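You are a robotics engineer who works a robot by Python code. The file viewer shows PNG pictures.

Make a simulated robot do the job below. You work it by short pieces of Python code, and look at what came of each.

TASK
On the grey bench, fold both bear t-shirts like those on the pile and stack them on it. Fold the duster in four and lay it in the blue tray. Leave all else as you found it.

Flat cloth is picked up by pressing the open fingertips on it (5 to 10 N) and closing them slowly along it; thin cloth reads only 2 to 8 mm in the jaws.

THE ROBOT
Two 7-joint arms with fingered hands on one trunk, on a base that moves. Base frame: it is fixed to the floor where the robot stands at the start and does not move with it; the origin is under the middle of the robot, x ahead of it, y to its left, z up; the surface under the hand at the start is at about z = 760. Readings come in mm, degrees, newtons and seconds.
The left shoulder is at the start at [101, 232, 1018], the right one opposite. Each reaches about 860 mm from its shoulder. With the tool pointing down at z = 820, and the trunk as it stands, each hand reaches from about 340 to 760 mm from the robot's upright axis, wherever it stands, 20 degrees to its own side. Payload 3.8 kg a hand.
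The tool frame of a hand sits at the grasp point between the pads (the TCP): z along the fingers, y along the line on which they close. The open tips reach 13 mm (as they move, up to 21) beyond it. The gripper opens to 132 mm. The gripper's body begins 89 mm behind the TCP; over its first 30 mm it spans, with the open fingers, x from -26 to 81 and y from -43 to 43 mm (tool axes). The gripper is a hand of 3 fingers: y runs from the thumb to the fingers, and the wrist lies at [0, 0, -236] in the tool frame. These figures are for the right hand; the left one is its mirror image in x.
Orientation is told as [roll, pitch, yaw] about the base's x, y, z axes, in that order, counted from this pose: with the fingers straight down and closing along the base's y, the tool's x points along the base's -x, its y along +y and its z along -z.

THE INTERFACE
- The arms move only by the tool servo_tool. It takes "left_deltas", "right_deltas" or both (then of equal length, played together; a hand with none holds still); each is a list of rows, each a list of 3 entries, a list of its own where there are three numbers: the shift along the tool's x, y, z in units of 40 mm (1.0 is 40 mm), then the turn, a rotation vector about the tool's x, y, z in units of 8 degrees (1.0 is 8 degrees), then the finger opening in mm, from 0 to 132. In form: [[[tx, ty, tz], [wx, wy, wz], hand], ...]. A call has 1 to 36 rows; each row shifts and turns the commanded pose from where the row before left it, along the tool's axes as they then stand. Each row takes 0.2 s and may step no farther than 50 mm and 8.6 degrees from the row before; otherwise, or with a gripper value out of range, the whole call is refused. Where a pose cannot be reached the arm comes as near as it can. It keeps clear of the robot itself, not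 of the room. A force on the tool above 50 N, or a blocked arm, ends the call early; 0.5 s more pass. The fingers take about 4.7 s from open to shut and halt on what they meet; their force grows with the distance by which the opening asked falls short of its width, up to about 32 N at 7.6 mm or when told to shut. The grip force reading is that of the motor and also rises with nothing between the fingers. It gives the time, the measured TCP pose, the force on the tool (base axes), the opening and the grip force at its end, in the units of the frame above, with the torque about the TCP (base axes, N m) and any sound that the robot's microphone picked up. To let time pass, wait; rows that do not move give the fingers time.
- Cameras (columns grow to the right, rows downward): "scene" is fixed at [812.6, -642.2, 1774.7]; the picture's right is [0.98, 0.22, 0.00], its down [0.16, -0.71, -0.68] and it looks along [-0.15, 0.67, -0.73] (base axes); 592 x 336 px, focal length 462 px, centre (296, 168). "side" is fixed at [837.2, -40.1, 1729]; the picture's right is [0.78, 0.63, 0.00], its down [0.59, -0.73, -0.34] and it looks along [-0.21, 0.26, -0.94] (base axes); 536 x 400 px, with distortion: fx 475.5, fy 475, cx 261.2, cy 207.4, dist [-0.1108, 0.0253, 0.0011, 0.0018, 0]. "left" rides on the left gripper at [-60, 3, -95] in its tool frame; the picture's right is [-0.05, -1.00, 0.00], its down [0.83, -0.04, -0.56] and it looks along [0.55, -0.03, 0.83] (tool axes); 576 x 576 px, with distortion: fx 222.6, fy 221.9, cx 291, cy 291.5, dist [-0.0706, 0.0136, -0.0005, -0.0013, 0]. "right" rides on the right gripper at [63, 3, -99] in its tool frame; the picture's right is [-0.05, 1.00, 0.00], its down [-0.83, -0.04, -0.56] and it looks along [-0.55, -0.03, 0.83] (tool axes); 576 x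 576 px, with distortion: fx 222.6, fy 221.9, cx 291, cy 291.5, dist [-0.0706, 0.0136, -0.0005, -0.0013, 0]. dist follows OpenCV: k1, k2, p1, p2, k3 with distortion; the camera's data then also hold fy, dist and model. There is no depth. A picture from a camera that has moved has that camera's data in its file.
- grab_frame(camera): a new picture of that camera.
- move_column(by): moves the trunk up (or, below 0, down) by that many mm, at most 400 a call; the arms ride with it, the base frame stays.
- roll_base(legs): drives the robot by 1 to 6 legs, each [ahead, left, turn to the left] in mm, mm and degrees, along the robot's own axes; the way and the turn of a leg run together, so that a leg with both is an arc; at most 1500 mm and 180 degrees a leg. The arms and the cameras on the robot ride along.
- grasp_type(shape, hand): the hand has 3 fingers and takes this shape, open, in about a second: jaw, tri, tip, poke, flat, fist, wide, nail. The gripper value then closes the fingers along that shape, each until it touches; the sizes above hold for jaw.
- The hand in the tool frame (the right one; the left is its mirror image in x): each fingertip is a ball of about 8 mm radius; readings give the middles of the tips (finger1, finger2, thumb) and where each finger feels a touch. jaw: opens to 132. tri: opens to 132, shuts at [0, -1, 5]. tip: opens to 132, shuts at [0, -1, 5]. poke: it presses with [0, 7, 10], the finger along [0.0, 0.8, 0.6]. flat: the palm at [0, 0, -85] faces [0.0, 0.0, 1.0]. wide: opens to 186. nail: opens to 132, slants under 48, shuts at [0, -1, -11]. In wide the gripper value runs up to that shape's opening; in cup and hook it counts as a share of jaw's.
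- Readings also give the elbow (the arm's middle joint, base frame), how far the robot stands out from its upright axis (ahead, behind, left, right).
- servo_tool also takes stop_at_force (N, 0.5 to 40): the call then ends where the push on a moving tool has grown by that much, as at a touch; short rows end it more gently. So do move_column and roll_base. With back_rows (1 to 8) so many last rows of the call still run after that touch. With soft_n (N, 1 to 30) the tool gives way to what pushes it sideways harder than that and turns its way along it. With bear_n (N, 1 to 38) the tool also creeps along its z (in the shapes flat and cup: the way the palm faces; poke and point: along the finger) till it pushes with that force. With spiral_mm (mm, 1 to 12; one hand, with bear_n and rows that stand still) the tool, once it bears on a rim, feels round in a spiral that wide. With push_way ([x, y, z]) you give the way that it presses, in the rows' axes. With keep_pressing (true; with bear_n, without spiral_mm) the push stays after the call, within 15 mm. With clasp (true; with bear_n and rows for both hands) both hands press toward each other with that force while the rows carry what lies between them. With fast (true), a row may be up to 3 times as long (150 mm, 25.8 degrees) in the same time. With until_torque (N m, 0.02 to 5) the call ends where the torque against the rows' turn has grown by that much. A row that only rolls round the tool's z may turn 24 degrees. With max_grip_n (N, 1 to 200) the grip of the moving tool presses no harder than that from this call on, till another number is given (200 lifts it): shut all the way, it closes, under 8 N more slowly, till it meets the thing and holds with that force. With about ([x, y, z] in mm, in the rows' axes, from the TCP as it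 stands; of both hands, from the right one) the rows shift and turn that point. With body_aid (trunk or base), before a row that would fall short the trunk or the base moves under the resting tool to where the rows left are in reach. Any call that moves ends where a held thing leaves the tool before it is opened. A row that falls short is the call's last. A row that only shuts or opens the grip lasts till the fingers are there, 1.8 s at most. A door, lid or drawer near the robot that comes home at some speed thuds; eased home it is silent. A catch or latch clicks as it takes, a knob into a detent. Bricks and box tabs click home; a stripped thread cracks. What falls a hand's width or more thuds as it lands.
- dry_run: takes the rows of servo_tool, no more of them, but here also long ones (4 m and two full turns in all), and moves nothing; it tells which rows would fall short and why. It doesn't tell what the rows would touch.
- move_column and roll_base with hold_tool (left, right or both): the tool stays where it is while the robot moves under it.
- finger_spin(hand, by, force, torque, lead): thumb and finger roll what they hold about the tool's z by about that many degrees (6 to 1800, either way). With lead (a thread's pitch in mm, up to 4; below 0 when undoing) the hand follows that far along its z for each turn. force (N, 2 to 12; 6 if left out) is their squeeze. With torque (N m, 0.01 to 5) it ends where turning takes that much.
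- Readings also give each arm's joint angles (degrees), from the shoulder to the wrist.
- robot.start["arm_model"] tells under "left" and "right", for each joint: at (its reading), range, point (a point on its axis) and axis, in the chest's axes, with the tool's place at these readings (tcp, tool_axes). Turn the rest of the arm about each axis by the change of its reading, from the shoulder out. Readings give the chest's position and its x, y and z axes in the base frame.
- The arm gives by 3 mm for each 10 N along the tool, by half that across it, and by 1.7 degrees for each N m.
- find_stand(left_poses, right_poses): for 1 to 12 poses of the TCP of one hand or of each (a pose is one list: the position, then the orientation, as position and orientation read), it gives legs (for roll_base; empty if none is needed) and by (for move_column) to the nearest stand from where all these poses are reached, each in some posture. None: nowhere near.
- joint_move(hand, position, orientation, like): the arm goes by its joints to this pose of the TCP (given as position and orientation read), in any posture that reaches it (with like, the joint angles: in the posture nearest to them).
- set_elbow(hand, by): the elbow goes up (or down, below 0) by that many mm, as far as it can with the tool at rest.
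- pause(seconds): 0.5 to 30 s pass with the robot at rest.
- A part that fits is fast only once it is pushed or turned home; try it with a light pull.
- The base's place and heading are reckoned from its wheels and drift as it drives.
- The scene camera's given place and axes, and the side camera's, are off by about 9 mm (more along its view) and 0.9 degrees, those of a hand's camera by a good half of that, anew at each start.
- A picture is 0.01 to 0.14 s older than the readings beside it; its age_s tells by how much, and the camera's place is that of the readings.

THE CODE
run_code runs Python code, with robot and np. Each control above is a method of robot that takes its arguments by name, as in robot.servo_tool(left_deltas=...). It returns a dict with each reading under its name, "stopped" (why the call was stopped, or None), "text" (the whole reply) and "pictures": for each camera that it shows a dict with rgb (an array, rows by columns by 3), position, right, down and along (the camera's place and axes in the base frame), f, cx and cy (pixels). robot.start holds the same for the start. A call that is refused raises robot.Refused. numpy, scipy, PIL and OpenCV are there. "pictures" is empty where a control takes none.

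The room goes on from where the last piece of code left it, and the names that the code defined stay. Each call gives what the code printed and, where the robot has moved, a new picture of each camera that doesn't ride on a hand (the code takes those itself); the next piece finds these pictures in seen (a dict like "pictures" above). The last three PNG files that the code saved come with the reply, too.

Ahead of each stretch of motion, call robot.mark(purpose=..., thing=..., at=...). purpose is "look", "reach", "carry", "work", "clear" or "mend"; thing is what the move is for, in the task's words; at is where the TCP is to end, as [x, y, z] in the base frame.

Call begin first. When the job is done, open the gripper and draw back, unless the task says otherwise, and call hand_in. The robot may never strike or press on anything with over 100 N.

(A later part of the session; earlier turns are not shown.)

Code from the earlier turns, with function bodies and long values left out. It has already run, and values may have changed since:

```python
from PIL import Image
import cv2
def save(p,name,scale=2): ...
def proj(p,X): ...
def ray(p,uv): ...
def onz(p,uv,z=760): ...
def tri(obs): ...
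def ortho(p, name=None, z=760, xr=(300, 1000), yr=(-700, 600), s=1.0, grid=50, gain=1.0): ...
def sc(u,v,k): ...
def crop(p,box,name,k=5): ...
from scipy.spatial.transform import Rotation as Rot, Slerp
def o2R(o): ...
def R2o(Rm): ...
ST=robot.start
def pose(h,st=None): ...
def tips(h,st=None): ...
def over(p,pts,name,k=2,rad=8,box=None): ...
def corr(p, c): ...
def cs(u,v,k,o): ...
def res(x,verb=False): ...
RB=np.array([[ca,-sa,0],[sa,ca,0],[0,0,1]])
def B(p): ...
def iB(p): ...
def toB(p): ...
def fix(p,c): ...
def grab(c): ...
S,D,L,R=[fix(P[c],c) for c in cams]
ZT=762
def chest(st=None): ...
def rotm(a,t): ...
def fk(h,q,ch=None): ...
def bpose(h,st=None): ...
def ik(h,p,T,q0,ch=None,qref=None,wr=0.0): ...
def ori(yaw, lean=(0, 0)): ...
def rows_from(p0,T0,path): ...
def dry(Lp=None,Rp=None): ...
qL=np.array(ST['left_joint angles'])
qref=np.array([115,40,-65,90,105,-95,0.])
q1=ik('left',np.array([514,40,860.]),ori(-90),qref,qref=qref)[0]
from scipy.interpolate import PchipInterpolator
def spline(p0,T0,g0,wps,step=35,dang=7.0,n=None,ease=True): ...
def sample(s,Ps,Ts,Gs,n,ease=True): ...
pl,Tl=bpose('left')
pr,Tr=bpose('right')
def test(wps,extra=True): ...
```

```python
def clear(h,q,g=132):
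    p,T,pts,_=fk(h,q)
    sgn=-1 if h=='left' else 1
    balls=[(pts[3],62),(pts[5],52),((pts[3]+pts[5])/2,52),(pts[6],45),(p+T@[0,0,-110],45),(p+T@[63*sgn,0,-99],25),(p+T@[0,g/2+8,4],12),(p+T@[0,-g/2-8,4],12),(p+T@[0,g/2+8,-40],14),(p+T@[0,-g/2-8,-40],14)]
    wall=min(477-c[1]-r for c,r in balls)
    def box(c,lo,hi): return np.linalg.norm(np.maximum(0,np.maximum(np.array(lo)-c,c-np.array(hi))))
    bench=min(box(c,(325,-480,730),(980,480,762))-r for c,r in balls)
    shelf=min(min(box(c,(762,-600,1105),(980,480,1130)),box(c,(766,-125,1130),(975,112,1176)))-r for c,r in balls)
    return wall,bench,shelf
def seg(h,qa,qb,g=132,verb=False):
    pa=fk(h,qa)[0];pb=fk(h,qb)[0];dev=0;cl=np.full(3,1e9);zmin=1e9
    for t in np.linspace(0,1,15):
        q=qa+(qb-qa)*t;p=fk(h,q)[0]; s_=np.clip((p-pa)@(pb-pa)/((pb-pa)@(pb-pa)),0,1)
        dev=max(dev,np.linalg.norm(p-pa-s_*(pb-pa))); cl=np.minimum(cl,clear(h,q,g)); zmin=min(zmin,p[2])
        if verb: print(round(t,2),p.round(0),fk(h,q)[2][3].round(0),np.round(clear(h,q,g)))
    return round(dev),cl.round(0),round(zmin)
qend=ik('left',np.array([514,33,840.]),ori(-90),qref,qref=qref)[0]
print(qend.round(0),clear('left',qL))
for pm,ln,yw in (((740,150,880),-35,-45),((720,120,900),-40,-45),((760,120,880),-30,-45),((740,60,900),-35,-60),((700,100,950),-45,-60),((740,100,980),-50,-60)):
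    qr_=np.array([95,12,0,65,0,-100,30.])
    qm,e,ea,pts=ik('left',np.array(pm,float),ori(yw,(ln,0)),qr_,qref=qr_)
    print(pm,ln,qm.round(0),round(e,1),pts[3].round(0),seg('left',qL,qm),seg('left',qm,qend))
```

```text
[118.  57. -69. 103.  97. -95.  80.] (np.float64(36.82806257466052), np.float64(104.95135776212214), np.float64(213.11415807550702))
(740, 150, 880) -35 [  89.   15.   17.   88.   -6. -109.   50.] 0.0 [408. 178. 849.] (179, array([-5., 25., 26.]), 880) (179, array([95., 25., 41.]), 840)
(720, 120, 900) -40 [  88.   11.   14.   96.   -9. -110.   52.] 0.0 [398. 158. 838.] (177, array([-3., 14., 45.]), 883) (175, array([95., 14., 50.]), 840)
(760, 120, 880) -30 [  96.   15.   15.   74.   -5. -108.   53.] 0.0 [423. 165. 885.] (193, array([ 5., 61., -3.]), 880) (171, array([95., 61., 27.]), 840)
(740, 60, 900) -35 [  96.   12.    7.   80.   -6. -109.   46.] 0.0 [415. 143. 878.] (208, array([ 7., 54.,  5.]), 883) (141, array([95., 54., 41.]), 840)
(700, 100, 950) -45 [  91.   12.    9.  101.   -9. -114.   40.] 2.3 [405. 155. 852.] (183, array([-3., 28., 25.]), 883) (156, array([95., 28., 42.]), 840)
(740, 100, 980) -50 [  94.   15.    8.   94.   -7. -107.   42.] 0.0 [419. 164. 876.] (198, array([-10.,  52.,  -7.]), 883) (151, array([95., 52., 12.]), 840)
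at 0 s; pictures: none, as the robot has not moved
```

```python
LOG=[]
def upd(r):
    global ST
    ST={**ST,**{k:v for k,v in r.items() if k!='pictures'}}; LOG.append(ST); return r
def show(full=False):
    for h in ('left','right'):
        p,T=bpose(h); w=-T[:,2]
        print(h,p.round(1),'yaw %.1f'%np.degrees(np.arctan2(-T[0,1],T[1,1])),'lean',np.degrees(np.arcsin(w[:2])).round(1),'open',ST[h+'_opening'],'gf',ST[h+'_gripper_force'],'F',(RB.T@np.array(ST[h+'_force'])).round(1),'q',np.round(ST[h+'_joint angles']),'el',iB(ST[h+'_elbow']).round(0))
    print('stopped',ST['stopped'],'t',ST['clock'],'chest',ST['chest position'])
    if full: print(ST['text'])
GC={'left':132.,'right':132.}
def paths(L=None,R=None,step=35,dang=7.0,n=None,ease=True):
    d={h:w for h,w in (('left',L),('right',R)) if w}
    if n is None: n=max(len(spline(*bpose(h),GC[h],w,step,dang)) for h,w in d.items())
    if len(d)==2 and len(L)==len(R):
        segs=[];data={}
        for h,w in d.items():
            p0,T0=bpose(h);Ps=np.array([p0]+[np.array(a[0],float) for a in w]);Ts=[T0]+[a[1] for a in w];Gs=np.array([GC[h]]+[a[2] for a in w],float);data[h]=(Ps,Ts,Gs)
            segs.append([max(np.linalg.norm(Ps[i+1]-Ps[i])/step,np.degrees(Rot.from_matrix(Ts[i].T@Ts[i+1]).magnitude())/dang,abs(Gs[i+1]-Gs[i])/200,1e-3) for i in range(len(w))])
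        s=np.concatenate([[0],np.cumsum(np.max(segs,0))])
        return {h:sample(s,*data[h],n,ease) for h in d}
    return {h:spline(*bpose(h),GC[h],w,step,dang,n,ease) for h,w in d.items()}
def run(pa,check=True,**kw):
    a={h+'_deltas':rows_from(*bpose(h),p) for h,p in pa.items()}
    if check:
        t=robot.dry_run(**a)['text']
        if 'fall short' in t:
            print('NOT RUN:',t[:600]); raise RuntimeError('short')
    r=upd(robot.servo_tool(**a,**kw))
    for h,p in pa.items(): GC[h]=p[-1][2]
    return r
def go(L=None,R=None,step=35,dang=7.0,n=None,ease=True,check=True,**kw):
    return run(paths(L,R,step,dang,n,ease),check,**kw)
def mark(purpose,thing,at): robot.mark(purpose=purpose,thing=thing,at=[float(round(a,1)) for a in B(at)])
mark('reach','yellow bear t-shirt',(514,-245,830))
pa=paths(L=[((610,270,870),ori(-30,(-12,0)),40)],R=[((514,-245,830),ori(-90),40)])
for h in pa: pa[h]=[(p,T,40) for p,T,g in pa[h]]
r=run(pa); show(True)
```

```text
left [610.3 269.3 869.6] yaw -29.4 lean [-12.   -0.1] open 40.3 gf 0.0 F [ 0.3 -0.1  0. ] q [137.  -5. 100. 100. -88. -91.   1.] el [ 387.   29. 1060.]
right [ 513.9 -245.1  829. ] yaw -89.8 lean [ 0.2 -0.2] open 39.8 gf 0.1 F [-0.2  0.3  0.6] q [119.  68. -76. 100.  99. -90.  52.] el [ 308. -462. 1059.]
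stopped None t 3.5 chest [54.3, -0.0, 1006.6]
clock: 3.5
left_position: [573.5, 340.7, 869.6]
left_orientation: [6.1, -10.3, -23.6]
left_force: [0.3, -0.1, 0.0]
left_ft_torque: [0.03, 0.04, 0.01]
left_opening: 40.3
left_gripper_force: 0.0
left_shape: jaw
left_fingertips: [[-12.3, 27.4, 5.5], [11.7, 28.3, 5.5], [0.2, -28.8, 3.8]]
left_joint angles: [137.3, -5.1, 100.4, 100.1, -88.0, -90.8, 1.1]
left_elbow: [381.0, 74.9, 1060.0]
right_position: [539.6, -181.6, 829.0]
right_orientation: [-0.2, 0.2, -82.9]
right_force: [-0.2, 0.3, 0.6]
right_ft_torque: [-0.05, -0.04, 0.01]
right_opening: 39.8
right_gripper_force: 0.1
right_shape: jaw
right_fingertips: [[11.6, 28.2, 5.3], [-11.7, 28.3, 4.8], [0.6, -29.0, 3.9]]
right_joint angles: [118.9, 68.1, -75.5, 99.8, 98.8, -90.3, 51.7]
right_elbow: [360.9, -422.0, 1059.0]
left joints allow a turn about the tool's z of: [170.0, -170.0]
right joints allow a turn about the tool's z of: [120.0, -220.0]
trunk travel left (down, up): [-306.0, 175.0]
robot x, y, heading: [-3.7, -0.8, 0.1]
stands out: [630.0, 290.0, 410.0, 490.0]
chest position: [54.3, -0.0, 1006.6]
chest axes: [[0.8462, 0.0, -0.5328], [0.0, 1.0, 0.0], [0.5328, 0.0, 0.8462]]
at 4 s; pictures: scene, side
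```

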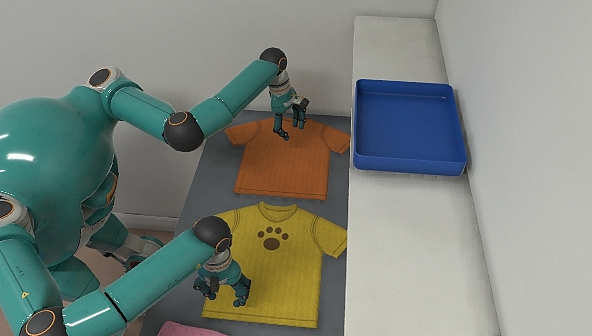

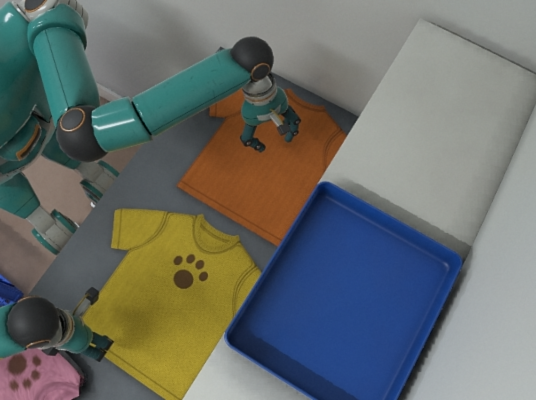

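```python
R=grab('right');L=grab('left');R1=R
save(R,'r.png',1.8);save(L,'l.png',1.2)
qL=np.array(ST['left_joint angles'])
for pm,ln,yw,j3 in (((720,130,890),-30,-60,-15),((700,100,890),-30,-60,-25),((680,80,880),-25,-70,-35),((650,60,870),-20,-70,-45),((720,100,880),-25,-70,-25)):
    qr_=np.array([98,20,j3,70,-j3*1.5,-100,40.])
    qm,e,ea,pts=ik('left',np.array(pm,float),ori(yw,(ln,0)),qr_,qref=qr_)
    print(pm,ln,qm.round(0),round(e,1),pts[3].round(0),seg('left',qL,qm,40),seg('left',qm,qend,40))
```

```text
(720, 130, 890) -30 [  91.   31.   -4.   86.   20. -114.   56.] 0.7 [427. 247. 882.] (237, array([106.,  58.,  -5.]), 870) (97, array([95., 58., 99.]), 839)
(700, 100, 890) -30 [  92.   35.  -14.   90.   29. -114.   68.] 0.3 [430. 261. 894.] (282, array([98., 70., -8.]), 870) (67, array([ 95.,  61., 116.]), 839)
(680, 80, 880) -25 [  96.   39.  -23.   89.   41. -114.   67.] 0.1 [435. 272. 917.] (326, array([101.,  89.,  -3.]), 870) (45, array([ 95.,  61., 125.]), 839)
(650, 60, 870) -20 [  99.   42.  -32.   91.   53. -113.   77.] 0.1 [439. 281. 939.] (372, array([103.,  83.,  16.]), 870) (26, array([ 95.,  61., 140.]), 839)
(720, 100, 880) -25 [  96.   35.  -15.   79.   32. -112.   55.] 0.0 [437. 252. 913.] (287, array([115.,  89., -12.]), 870) (70, array([95., 61., 88.]), 839)
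at 4 s; pictures: r.png, l.png
```

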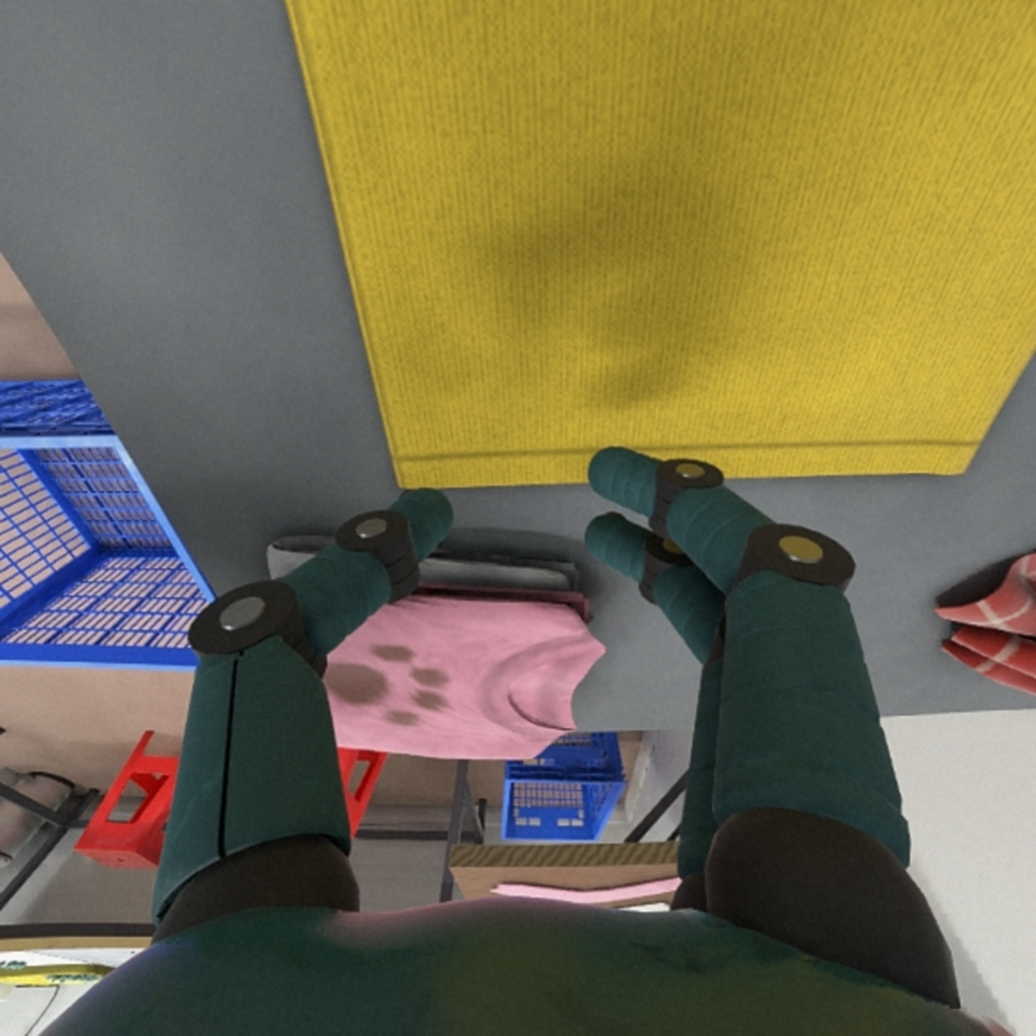

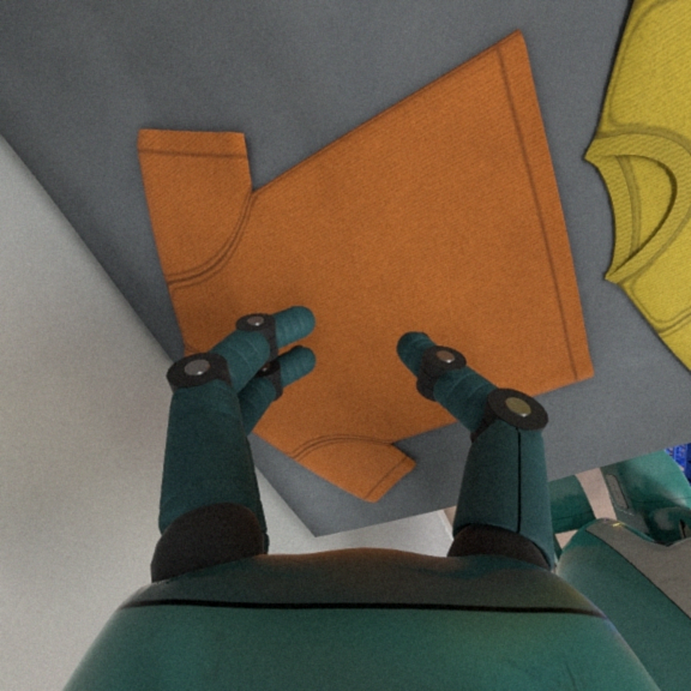

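```python
best=[]
for u in (700,720,740):
  for v in (60,130,200):
    for z in (860,890):
      for ln in (-25,-32):
        for j3 in (0,15,25):
          qr_=np.array([98,15,j3,70,-j3*0.8,-100,40.])
          qm,e,ea,pts=ik('left',np.array([u,v,z],float),ori(-55,(ln,0)),qr_,qref=qr_)
          if e>1: continue
          a,b=seg('left',qL,qm,40),seg('left',qm,qend,40)
          if max(a[0],b[0])<195: best.append((min(a[1].min(),b[1].min()),(u,v,z,ln),qm.round(0),a,b))
best.sort(key=lambda t:-t[0])
for b in best[:6]: print(b)
```

```text
(np.float64(36.0), (700, 60, 890, -32), array([  95.,    0.,   18.,   89.,  -21., -114.,   40.]), (122, array([154.,  36.,  43.]), 870), (186, array([95., 36., 80.]), 839))
(np.float64(30.0), (720, 60, 890, -32), array([  96.,    2.,   19.,   83.,  -20., -111.,   40.]), (128, array([154.,  47.,  30.]), 870), (187, array([95., 47., 65.]), 839))
(np.float64(29.0), (720, 60, 860, -25), array([  98.,    2.,   21.,   77.,  -20., -112.,   41.]), (128, array([156.,  53.,  29.]), 860), (194, array([95., 53., 62.]), 839))
(np.float64(27.0), (740, 200, 890, -32), array([  92.,   19.,   22.,   85.,   -6., -113.,   34.]), (131, array([120.,  41.,  27.]), 870), (192, array([95., 41., 52.]), 839))
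(np.float64(25.0), (720, 60, 890, -32), array([  95.,    6.,   13.,   83.,  -14., -112.,   45.]), (147, array([152.,  45.,  25.]), 870), (163, array([95., 45., 75.]), 839))
(np.float64(25.0), (740, 130, 860, -32), array([  90.,   12.,   18.,   84.,   -9., -109.,   40.]), (144, array([135.,  25.,  25.]), 860), (187, array([95., 25., 70.]), 839))
at 4 s; pictures: none, as the robot has not moved
```

```python
def jmove(h,p,T,like):
    r=upd(robot.joint_move(hand=h,position=[float(a) for a in B(p)],orientation=[float(a) for a in R2o(RB@T)],like=[float(a) for a in like])); return r
mark('reach','yellow bear t-shirt',(514,33,835))
b=best[0]
r=jmove('left',b[1][:3],ori(-55,(b[1][3],0)),b[2]); show()
q=np.array(ST['left_joint angles']); print(seg('left',q,qend,40))
if not ST['stopped'] and np.abs(q-b[2]).max()<15:
    r=jmove('left',(514,33,835),ori(-90),qend); show()
L=grab('left');save(L,'l.png',1.8)
```

```text
left [699.5  59.5 889.7] yaw -50.4 lean [-32.  -0.] open 40.2 gf 0.1 F [ 0.1  0.1 -0.2] q [ 101.  -13.   37.   90.  -41. -106.   25.] el [358.  29. 885.]
right [ 513.6 -244.8  829. ] yaw -89.7 lean [ 0.1 -0.2] open 39.8 gf 0.1 F [0.3 0.1 0.2] q [119.  68. -76. 100.  99. -90.  52.] el [ 308. -462. 1060.]
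stopped None t 6.0 chest [54.2, -0.1, 1007.4]
(274, array([95., 61., 25.]), 840)
at 6 s; pictures: scene, side, l.png
```

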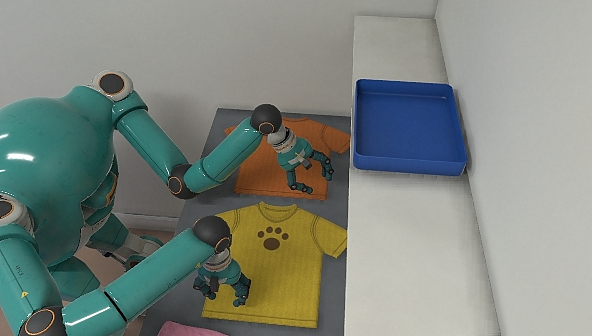

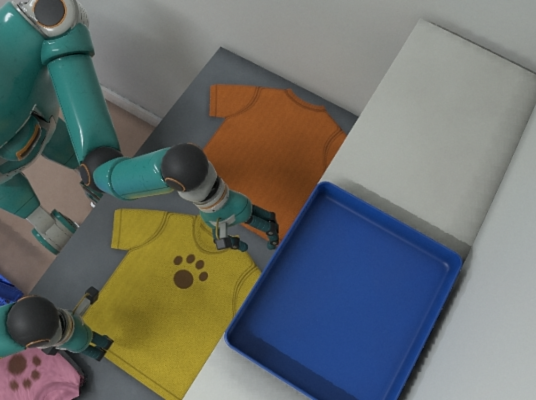

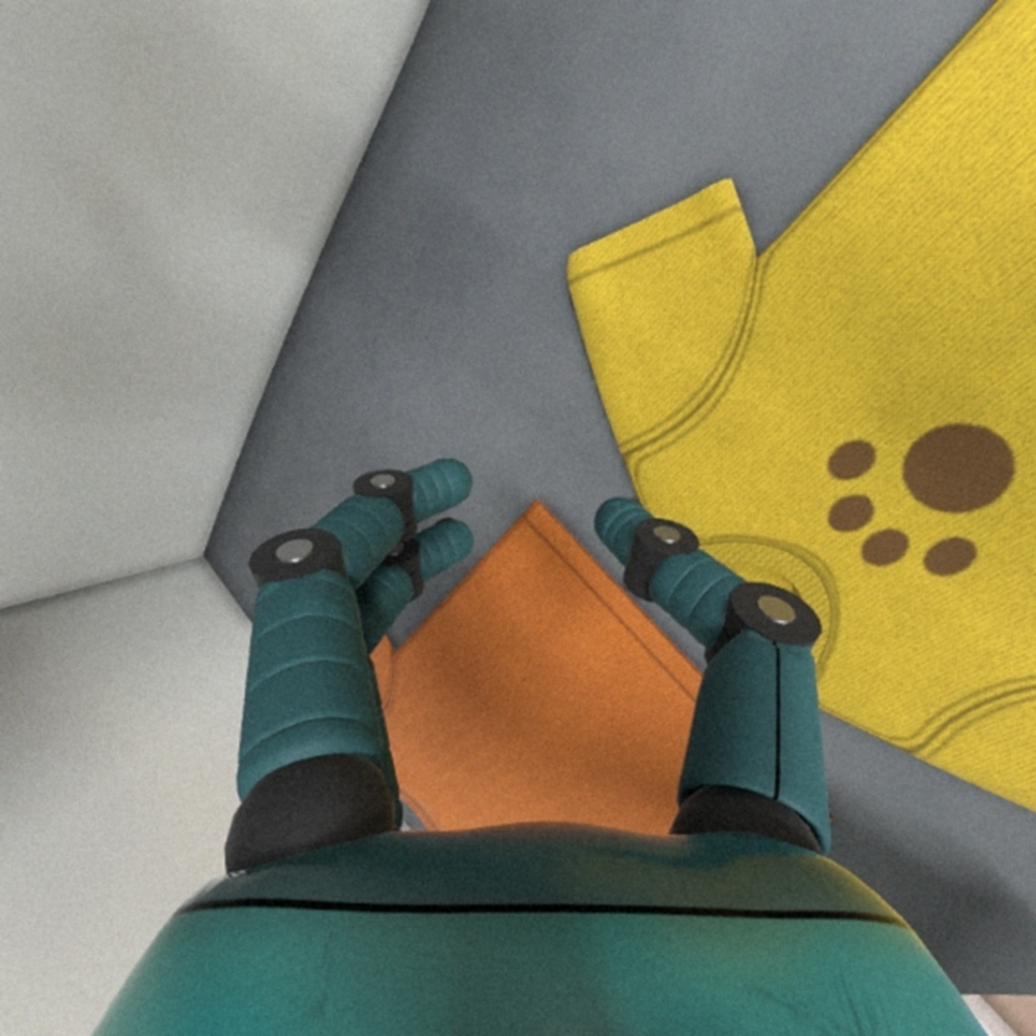

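```python
try:
    r=jmove('left',(514,33,835),ori(-90),qend); show(); print(r['text'][:300])
    L=grab('left');save(L,'l.png',1.8)
except robot.Refused as e: print('refused',e)
```

```text
left [514.3  33.4 835.2] yaw -90.0 lean [-0.2  0.1] open 40.1 gf 0.1 F [ 0.   0.  -0.2] q [116.  56. -67. 103.  95. -96.  80.] el [ 436.  320. 1035.]
right [ 513.5 -244.9  829.2] yaw -89.7 lean [ 0.1 -0.2] open 39.8 gf 0.0 F [ 0.3 -0.1  0.3] q [119.  68. -76. 100.  99. -90.  52.] el [ 308. -462. 1060.]
stopped None t 10.2 chest [54.0, -0.1, 1007.4]
clock: 10.2
left_position: [506.6, 94.9, 835.2]
left_orientation: [0.2, -0.1, -83.1]
left_force: [0.0, 0.0, -0.2]
left_ft_torque: [0.01, -0.01, 0.0]
left_opening: 40.1
left_gripper_force: 0.1
left_shape: jaw
left_fingertips: [[-12.3, 27.4, 5.5], [11.7, 28.3, 5.5], [0.2, -28.8, 3.8]]
left_joint angle
at 10 s; pictures: scene, side, l.png
```

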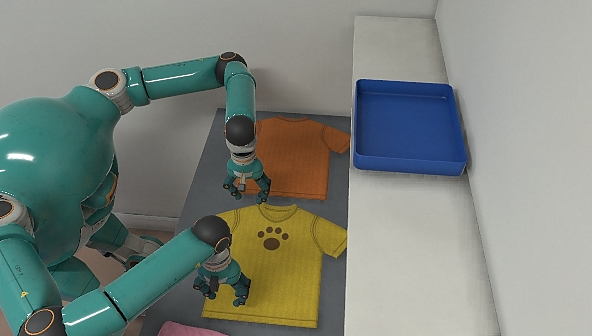

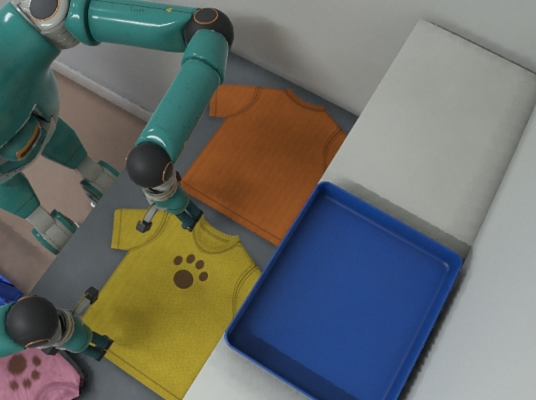

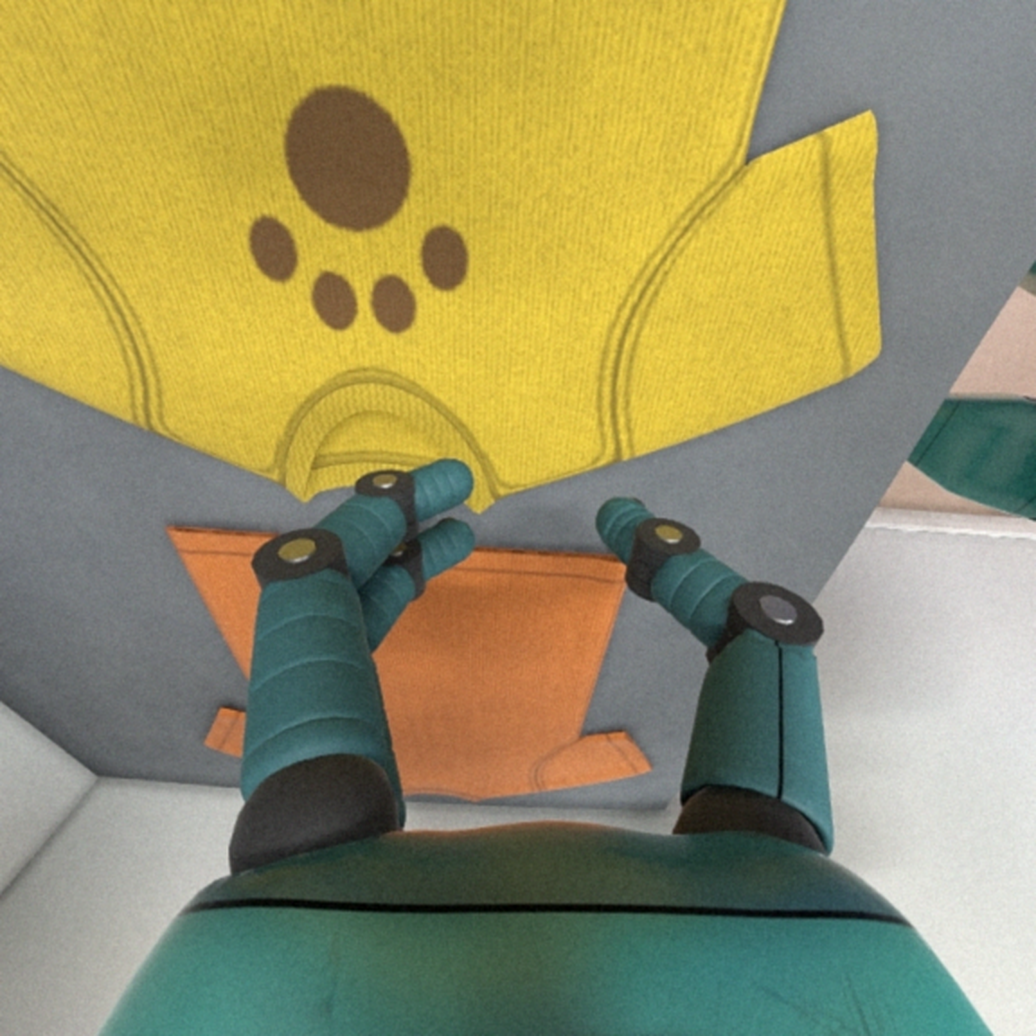

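```python
R=grab('right');L1=L
def dots(im,pts,xr,yr,s,col=(255,0,0),r=8):
    for p in pts: cv2.circle(im,(int(round((yr[1]-p[1])*s)),int(round((xr[1]-p[0])*s))),int(r*s),col,1)
    return im
def btips(h):
    p,T=bpose(h); return p+np.array(ST[h+'_fingertips'])@T.T
xr=(350,750)
a=dots(ortho(L,None,z=ZT,xr=xr,yr=(-100,150),s=2,grid=25),btips('left'),xr,(-100,150),2)
b=dots(ortho(R,None,z=ZT,xr=xr,yr=(-400,-150),s=2,grid=25),btips('right'),xr,(-400,-150),2)
Image.fromarray(np.hstack([a,b])).save('o1.png')
```

```text
at 10 s; pictures: o1.png
```

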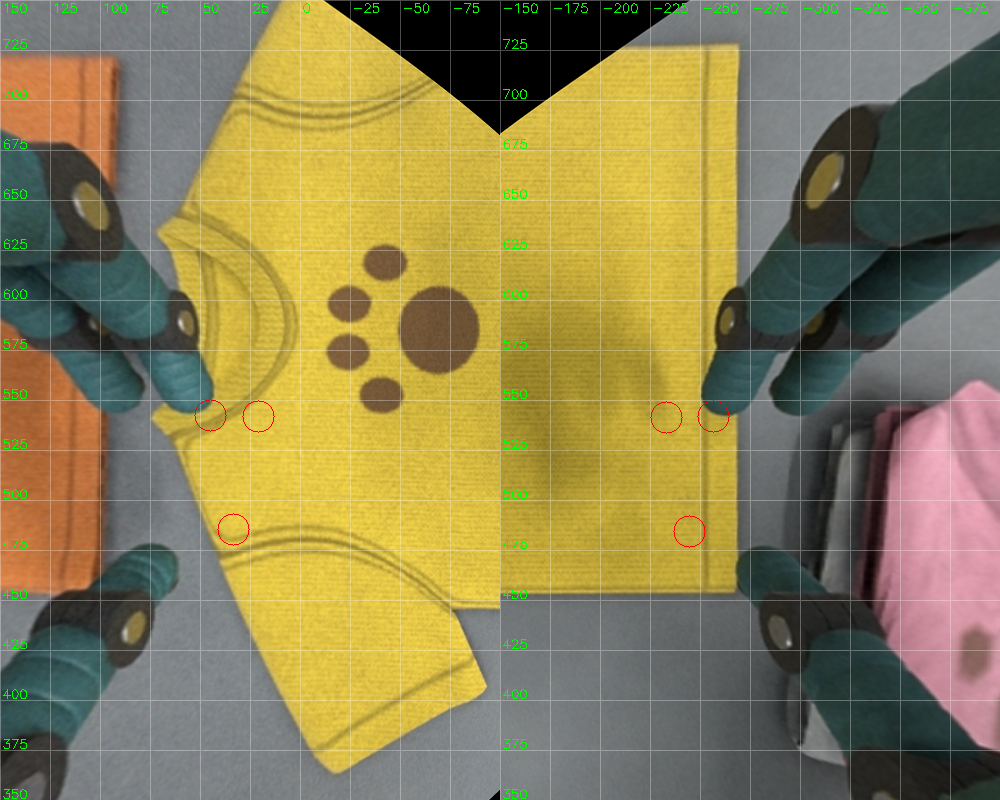

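```python
def fresh():
    global S,D
    S=grab('scene');D=grab('side')
def tipcheck(name='t.png',k=6,half=45):
    rows=[]
    for p in (S,D):
        row=[]
        for h in ('left','right'):
            c=proj(p,bpose(h)[0]); im=over(p,btips(h),None,k)
            im=cv2.copyMakeBorder(im,half*k*3,half*k*3,half*k*3,half*k*3,cv2.BORDER_CONSTANT)
            x0,y0=[int(np.clip(a*k+2*half*k,0,m-2*half*k)) for a,m in zip(c,im.shape[1::-1])]
            row.append(im[y0:y0+2*half*k,x0:x0+2*half*k])
        rows.append(np.hstack(row))
    Image.fromarray(np.vstack(rows)).save(name)
fresh();tipcheck()
a=over(L,btips('left'),None,3,box=(150,210,450,370)); b=over(R,btips('right'),None,3,box=(150,210,450,370))
Image.fromarray(np.vstack([a,b])).save('t1.png')
```

```text
at 10 s; pictures: t.png, t1.png
```

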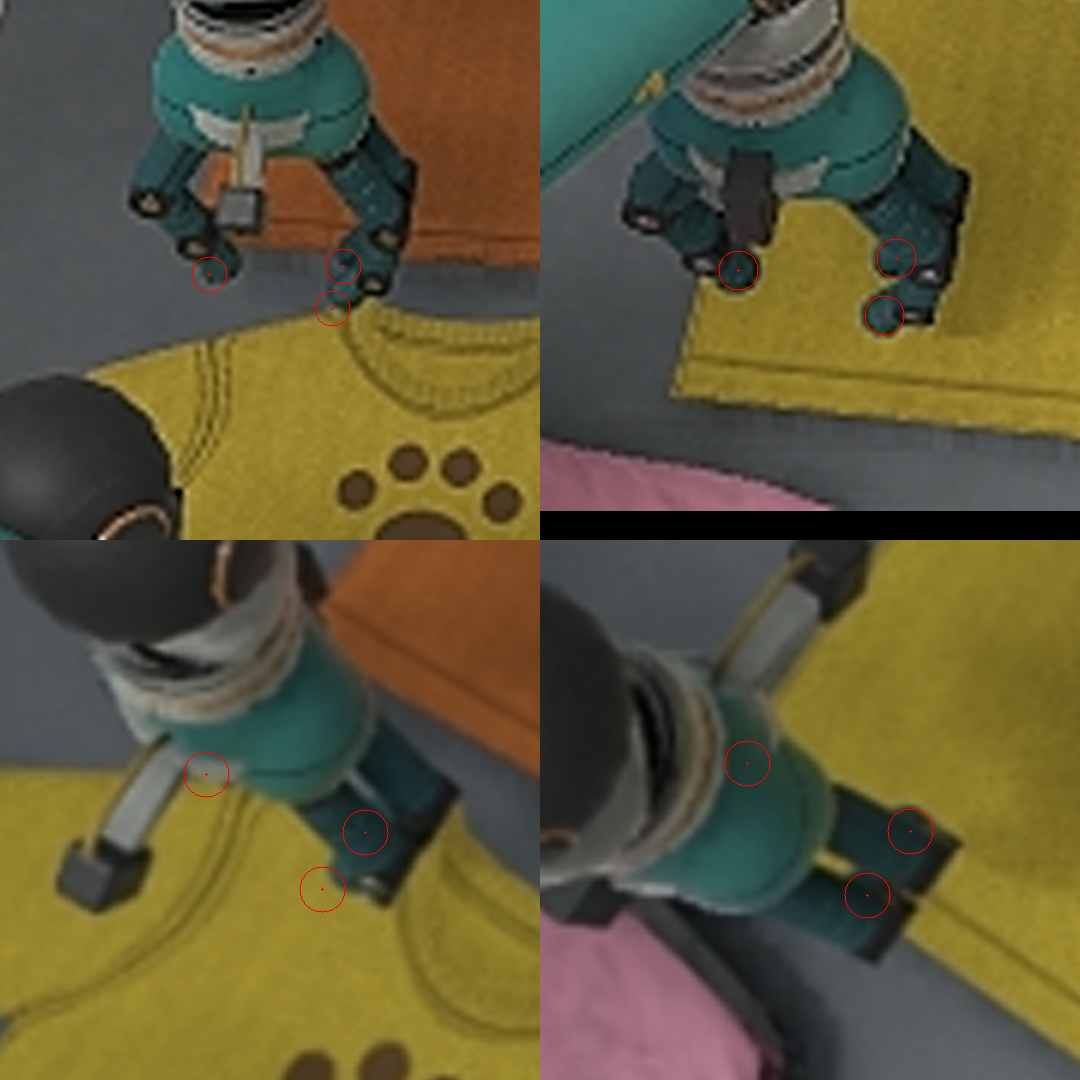

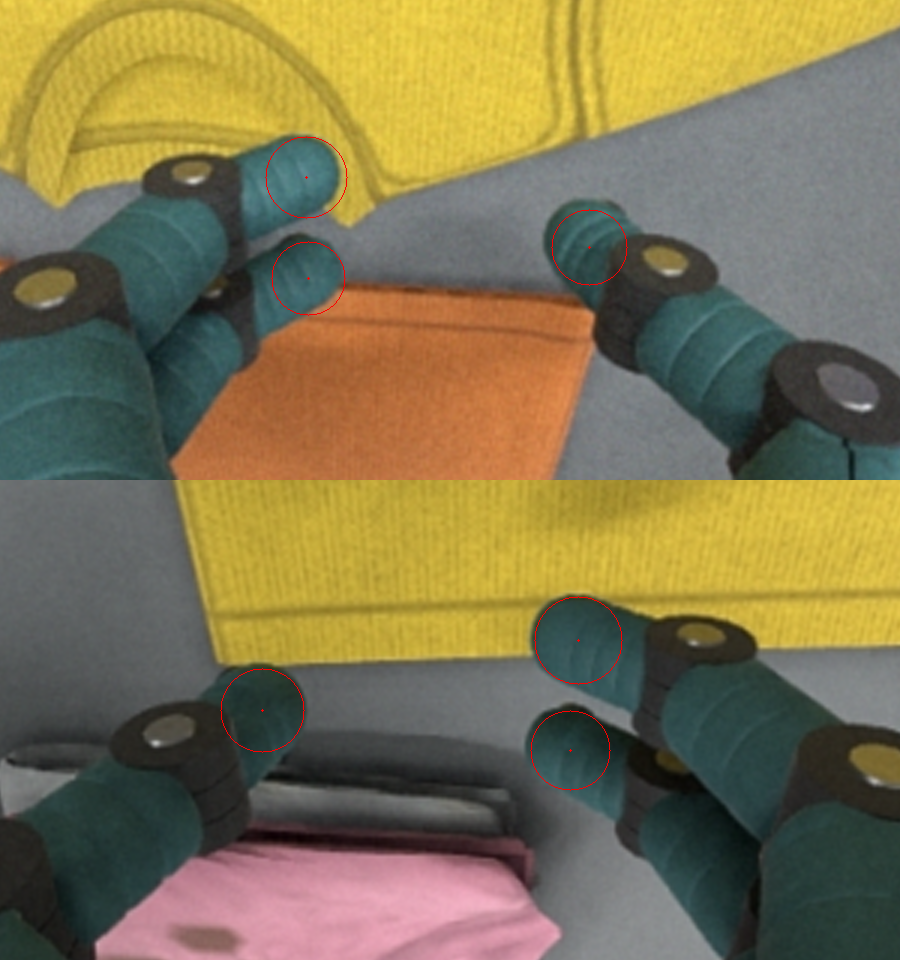

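```python
mark('reach','yellow bear t-shirt',(515,-245,776))
go(L=[((511,30,785),ori(-90),40)],R=[((515,-245,785),ori(-90),40)],step=20); show()
def still(hs,gs,d=(0,0,0)):
    return {h+'_deltas':[[[float(a) for a in bpose(h)[1].T@np.array(d,float)/40],[0,0,0],float(g)] for g in gs] for h in hs}
BOTH=('left','right')
r=upd(robot.servo_tool(**still(BOTH,[40]*5),bear_n=7)); show(True)
```

```text
left [510.6  29.7 784.2] yaw -89.9 lean [ 0.3 -0.2] open 40.1 gf 0.1 F [0.3 0.1 0.1] q [111.  55. -69. 104.  90. -93.  81.] el [ 437.  319. 1008.]
right [ 515.7 -244.8  784.9] yaw -90.3 lean [0.2 0.2] open 39.8 gf 0.0 F [ 0.3 -0.   0.1] q [114.  67. -77. 100.  95. -86.  53.] el [ 312. -461. 1039.]
stopped None t 11.4 chest [54.2, -0.0, 1007.3]
left [510.6  29.3 777.8] yaw -89.8 lean [-0.2 -0. ] open 40.4 gf 0.0 F [1.  1.6 7.9] q [111.  54. -69. 104.  89. -92.  82.] el [ 437.  319. 1004.]
right [ 516.  -244.6  776. ] yaw -90.3 lean [-0.5  0.2] open 40.7 gf 0.0 F [ 1.4 -0.5  5.9] q [113.  67. -77. 101.  93. -85.  53.] el [ 312. -462. 1034.]
stopped None t 12.8 chest [53.6, 0.2, 1007.5]
clock: 12.8
left_position: [503.4, 90.4, 777.8]
left_orientation: [0.2, 0.0, -82.9]
left_force: [0.8, 1.7, 7.9]
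left_mean force: [0.49, 0.76, 3.58]
left_ft_torque: [0.02, -0.08, 0.06]
left_opening: 40.4
left_gripper_force: 0.0
left_shape: jaw
left_fingertips: [[-12.3, 27.4, 5.5], [11.7, 28.3, 5.5], [0.2, -28.8, 3.8]]
left_joint angles: [110.6, 54.5, -69.0, 104.4, 89.3, -92.0, 81.7]
left_elbow: [395.9, 368.8, 1004.2]
right_position: [541.6, -180.8, 776.0]
right_orientation: [0.5, -0.2, -83.4]
right_force: [1.4, -0.3, 5.9]
right_mean force: [0.59, -0.04, 2.19]
right_ft_torque: [-0.05, 0.04, -0.01]
right_opening: 40.7
right_gripper_force: 0.0
right_shape: jaw
right_fingertips: [[11.6, 28.2, 5.3], [-11.7, 28.3, 4.8], [0.6, -29.0, 3.9]]
right_joint angles: [113.4, 66.6, -77.0, 100.6, 93.4, -85.2, 53.1]
right_elbow: [365.0, -421.0, 1034.0]
left joints allow a turn about the tool's z of: [250.0, -90.0]
right joints allow a turn about the tool's z of: [120.0, -220.0]
trunk travel left (down, up): [-306.0, 175.0]
robot x, y, heading: [-3.7, -0.8, 0.1]
stands out: [610.0, 290.0, 430.0, 490.0]
chest position: [53.6, 0.2, 1007.5]
chest axes: [[0.8471, 0.0, -0.5315], [0.0, 1.0, -0.0001], [0.5315, 0.0001, 0.8471]]
at 13 s; pictures: scene, side
```

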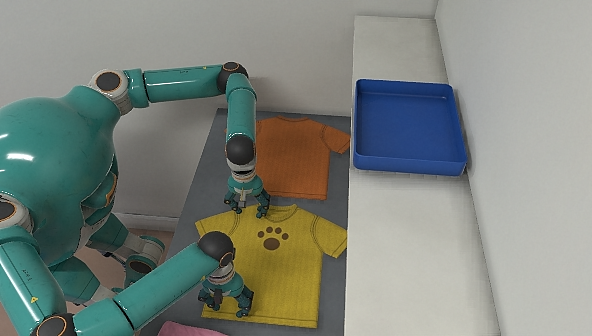

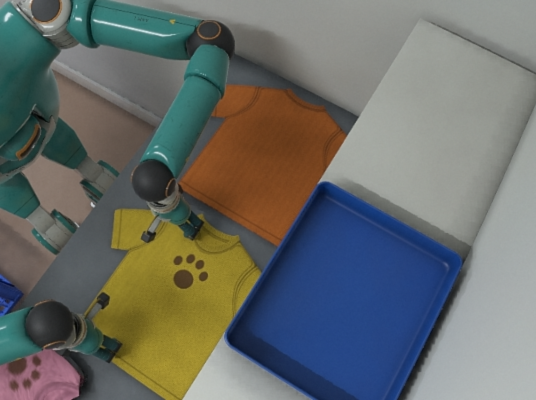

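```python
def handpics(name='h.png',k=1.5,box=None):
    global L,R
    L=grab('left');R=grab('right')
    ims=[]
    for p in (L,R):
        im=np.asarray(p['rgb']).astype(np.uint8)
        if box: im=im[box[1]:box[3],box[0]:box[2]]
        ims.append(cv2.resize(im,None,fx=k,fy=k,interpolation=cv2.INTER_CUBIC))
    Image.fromarray(np.hstack(ims)).save(name)
mark('work','yellow bear t-shirt',(515,-245,776))
r=upd(robot.servo_tool(**still(BOTH,[36,32,28,24,20,16,12,0,0,0]),bear_n=7)); GC.update(left=0,right=0); show(True)
handpics('h.png',1.5)
```

```text
left [511.1  29.2 775.3] yaw -89.9 lean [-0. -0.] open 11.0 gf 31.7 F [0.7 0.3 6.5] q [110.  54. -69. 104.  89. -92.  81.] el [ 437.  319. 1002.]
right [ 516.  -244.7  772.9] yaw -90.4 lean [-0.4  0.2] open 7.7 gf 32.0 F [ 2.4 -0.7  7.1] q [113.  66. -77. 100.  93. -85.  53.] el [ 312. -462. 1032.]
stopped None t 18.4 chest [53.8, 0.2, 1007.4]
clock: 18.4
left_position: [503.9, 90.4, 775.3]
left_orientation: [0.0, 0.0, -83.0]
left_force: [0.7, 0.4, 6.5]
left_mean force: [0.7, 0.28, 6.57]
left_ft_torque: [0.02, -0.03, 0.01]
left_opening: 11.0
left_gripper_force: 31.7
left_shape: jaw
left_fingertips: [[-12.0, 8.3, 2.8], [11.9, 8.9, 3.2], [0.4, -6.2, 0.3]]
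left_joint angles: [110.2, 54.3, -68.9, 104.1, 89.1, -92.0, 81.4]
left_elbow: [396.0, 369.1, 1001.9]
right_position: [541.7, -180.9, 772.9]
right_orientation: [0.4, -0.2, -83.5]
right_force: [2.5, -0.4, 7.1]
right_mean force: [0.9, -0.12, 6.6]
right_ft_torque: [-0.01, -0.03, -0.01]
right_opening: 7.7
right_gripper_force: 32.0
right_shape: jaw
right_fingertips: [[11.6, 5.7, 2.0], [-11.9, 6.0, 2.3], [-0.8, -3.8, 0.3]]
right_joint angles: [113.0, 66.4, -76.9, 100.5, 93.1, -85.1, 53.1]
right_elbow: [365.0, -421.0, 1032.0]
left joints allow a turn about the tool's z of: [250.0, -90.0]
right joints allow a turn about the tool's z of: [120.0, -220.0]
trunk travel left (down, up): [-306.0, 175.0]
robot x, y, heading: [-3.7, -0.8, 0.1]
stands out: [600.0, 290.0, 430.0, 490.0]
chest position: [53.8, 0.2, 1007.4]
chest axes: [[0.8469, 0.0, -0.5317], [0.0, 1.0, -0.0001], [0.5317, 0.0001, 0.8469]]
at 18 s; pictures: scene, side, h.png
```

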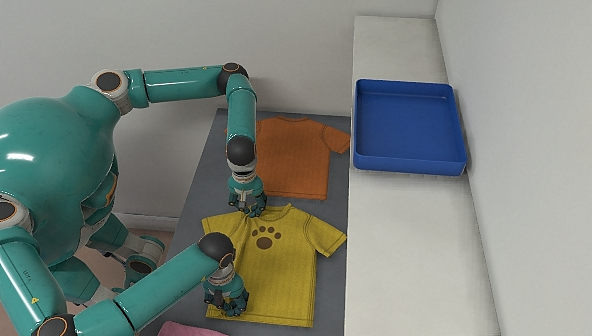

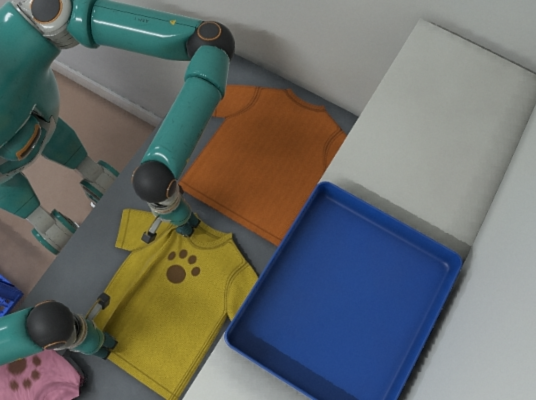

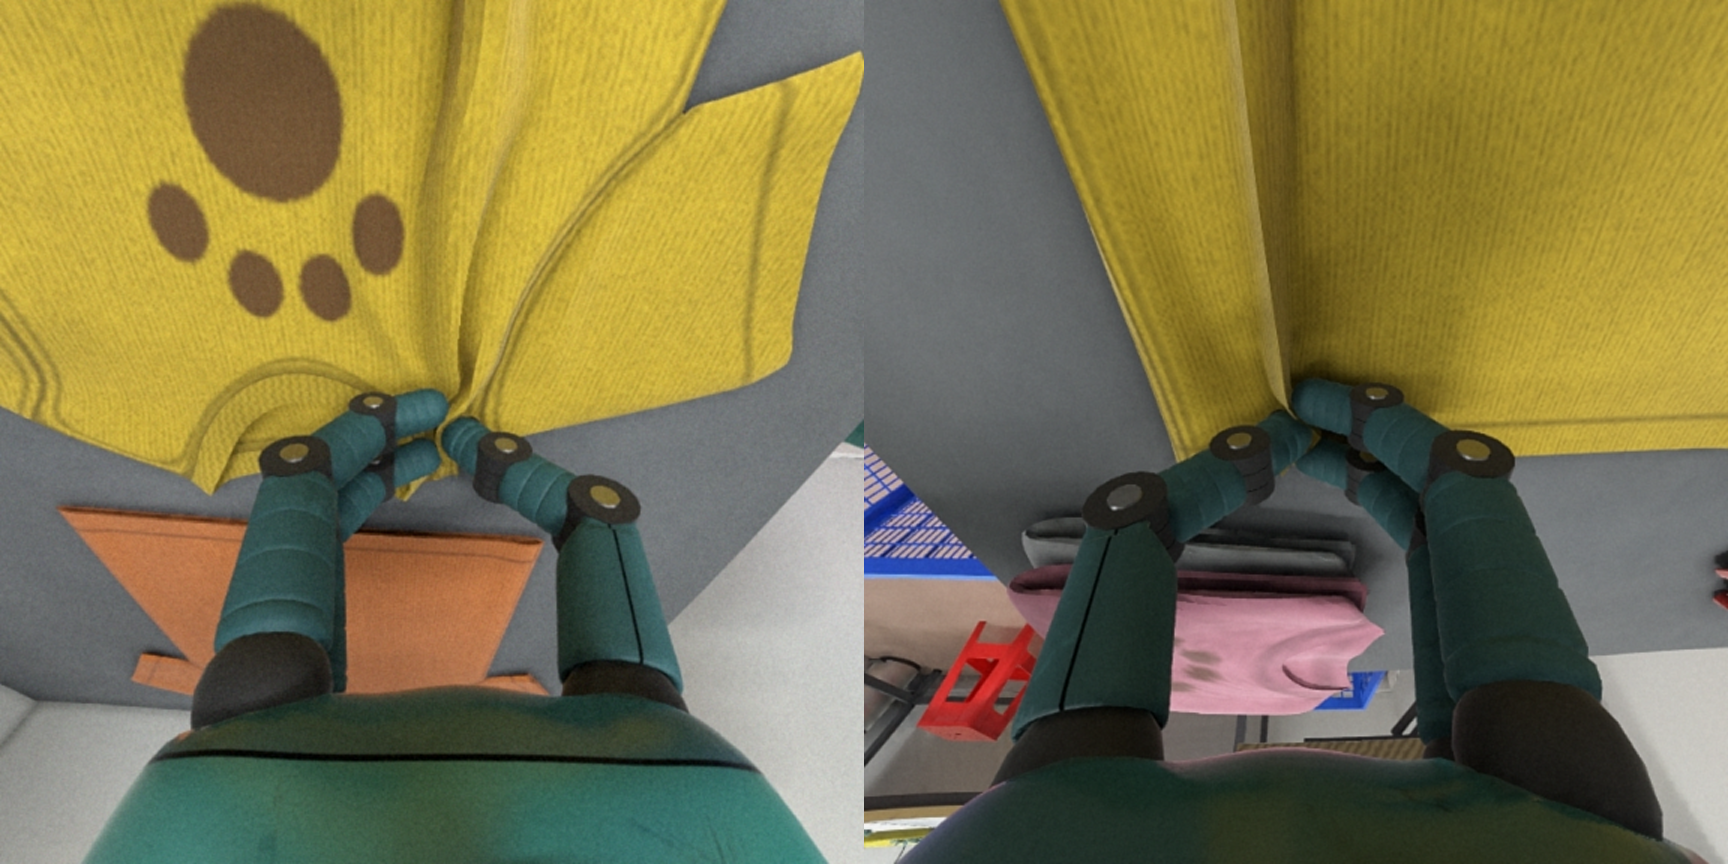

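```python
mark('work','yellow bear t-shirt',(375,-245,1075))
def pair(wps,vl,vr,yl=-90,yr=-90,dul=-4,dzl=2):
    return dict(L=[((u+dul,vl,z+dzl),ori(yl,(l,0)),g) for u,z,l,g in wps],R=[((u,vr,z),ori(yr,(l,0)),g) for u,z,l,g in wps])
go(**pair([(512,815,0,0),(470,950,-14,0),(378,1075,-28,0)],30,-246),step=24); show()
handpics('h.png',1.3); fresh(); save(S,'s.png',2)
```

```text
left [ 374.2   30.  1074.1] yaw -90.1 lean [-27.8  -0.2] open 7.4 gf 32.5 F [ 0.1 -0.2 -0.3] q [ 157.   59.  -63.  123.  114. -108.  108.] el [ 366.  304. 1222.]
right [ 378.6 -247.2 1072.2] yaw -90.0 lean [-27.4  -0.1] open 5.6 gf 32.3 F [ 0.8  0.1 -0.1] q [ 143.   88.  -54.  127.  112. -104.   70.] el [ 199. -509. 1153.]
stopped None t 22.5 chest [54.2, 0.0, 1006.8]
at 23 s; pictures: scene, side, h.png, s.png
```

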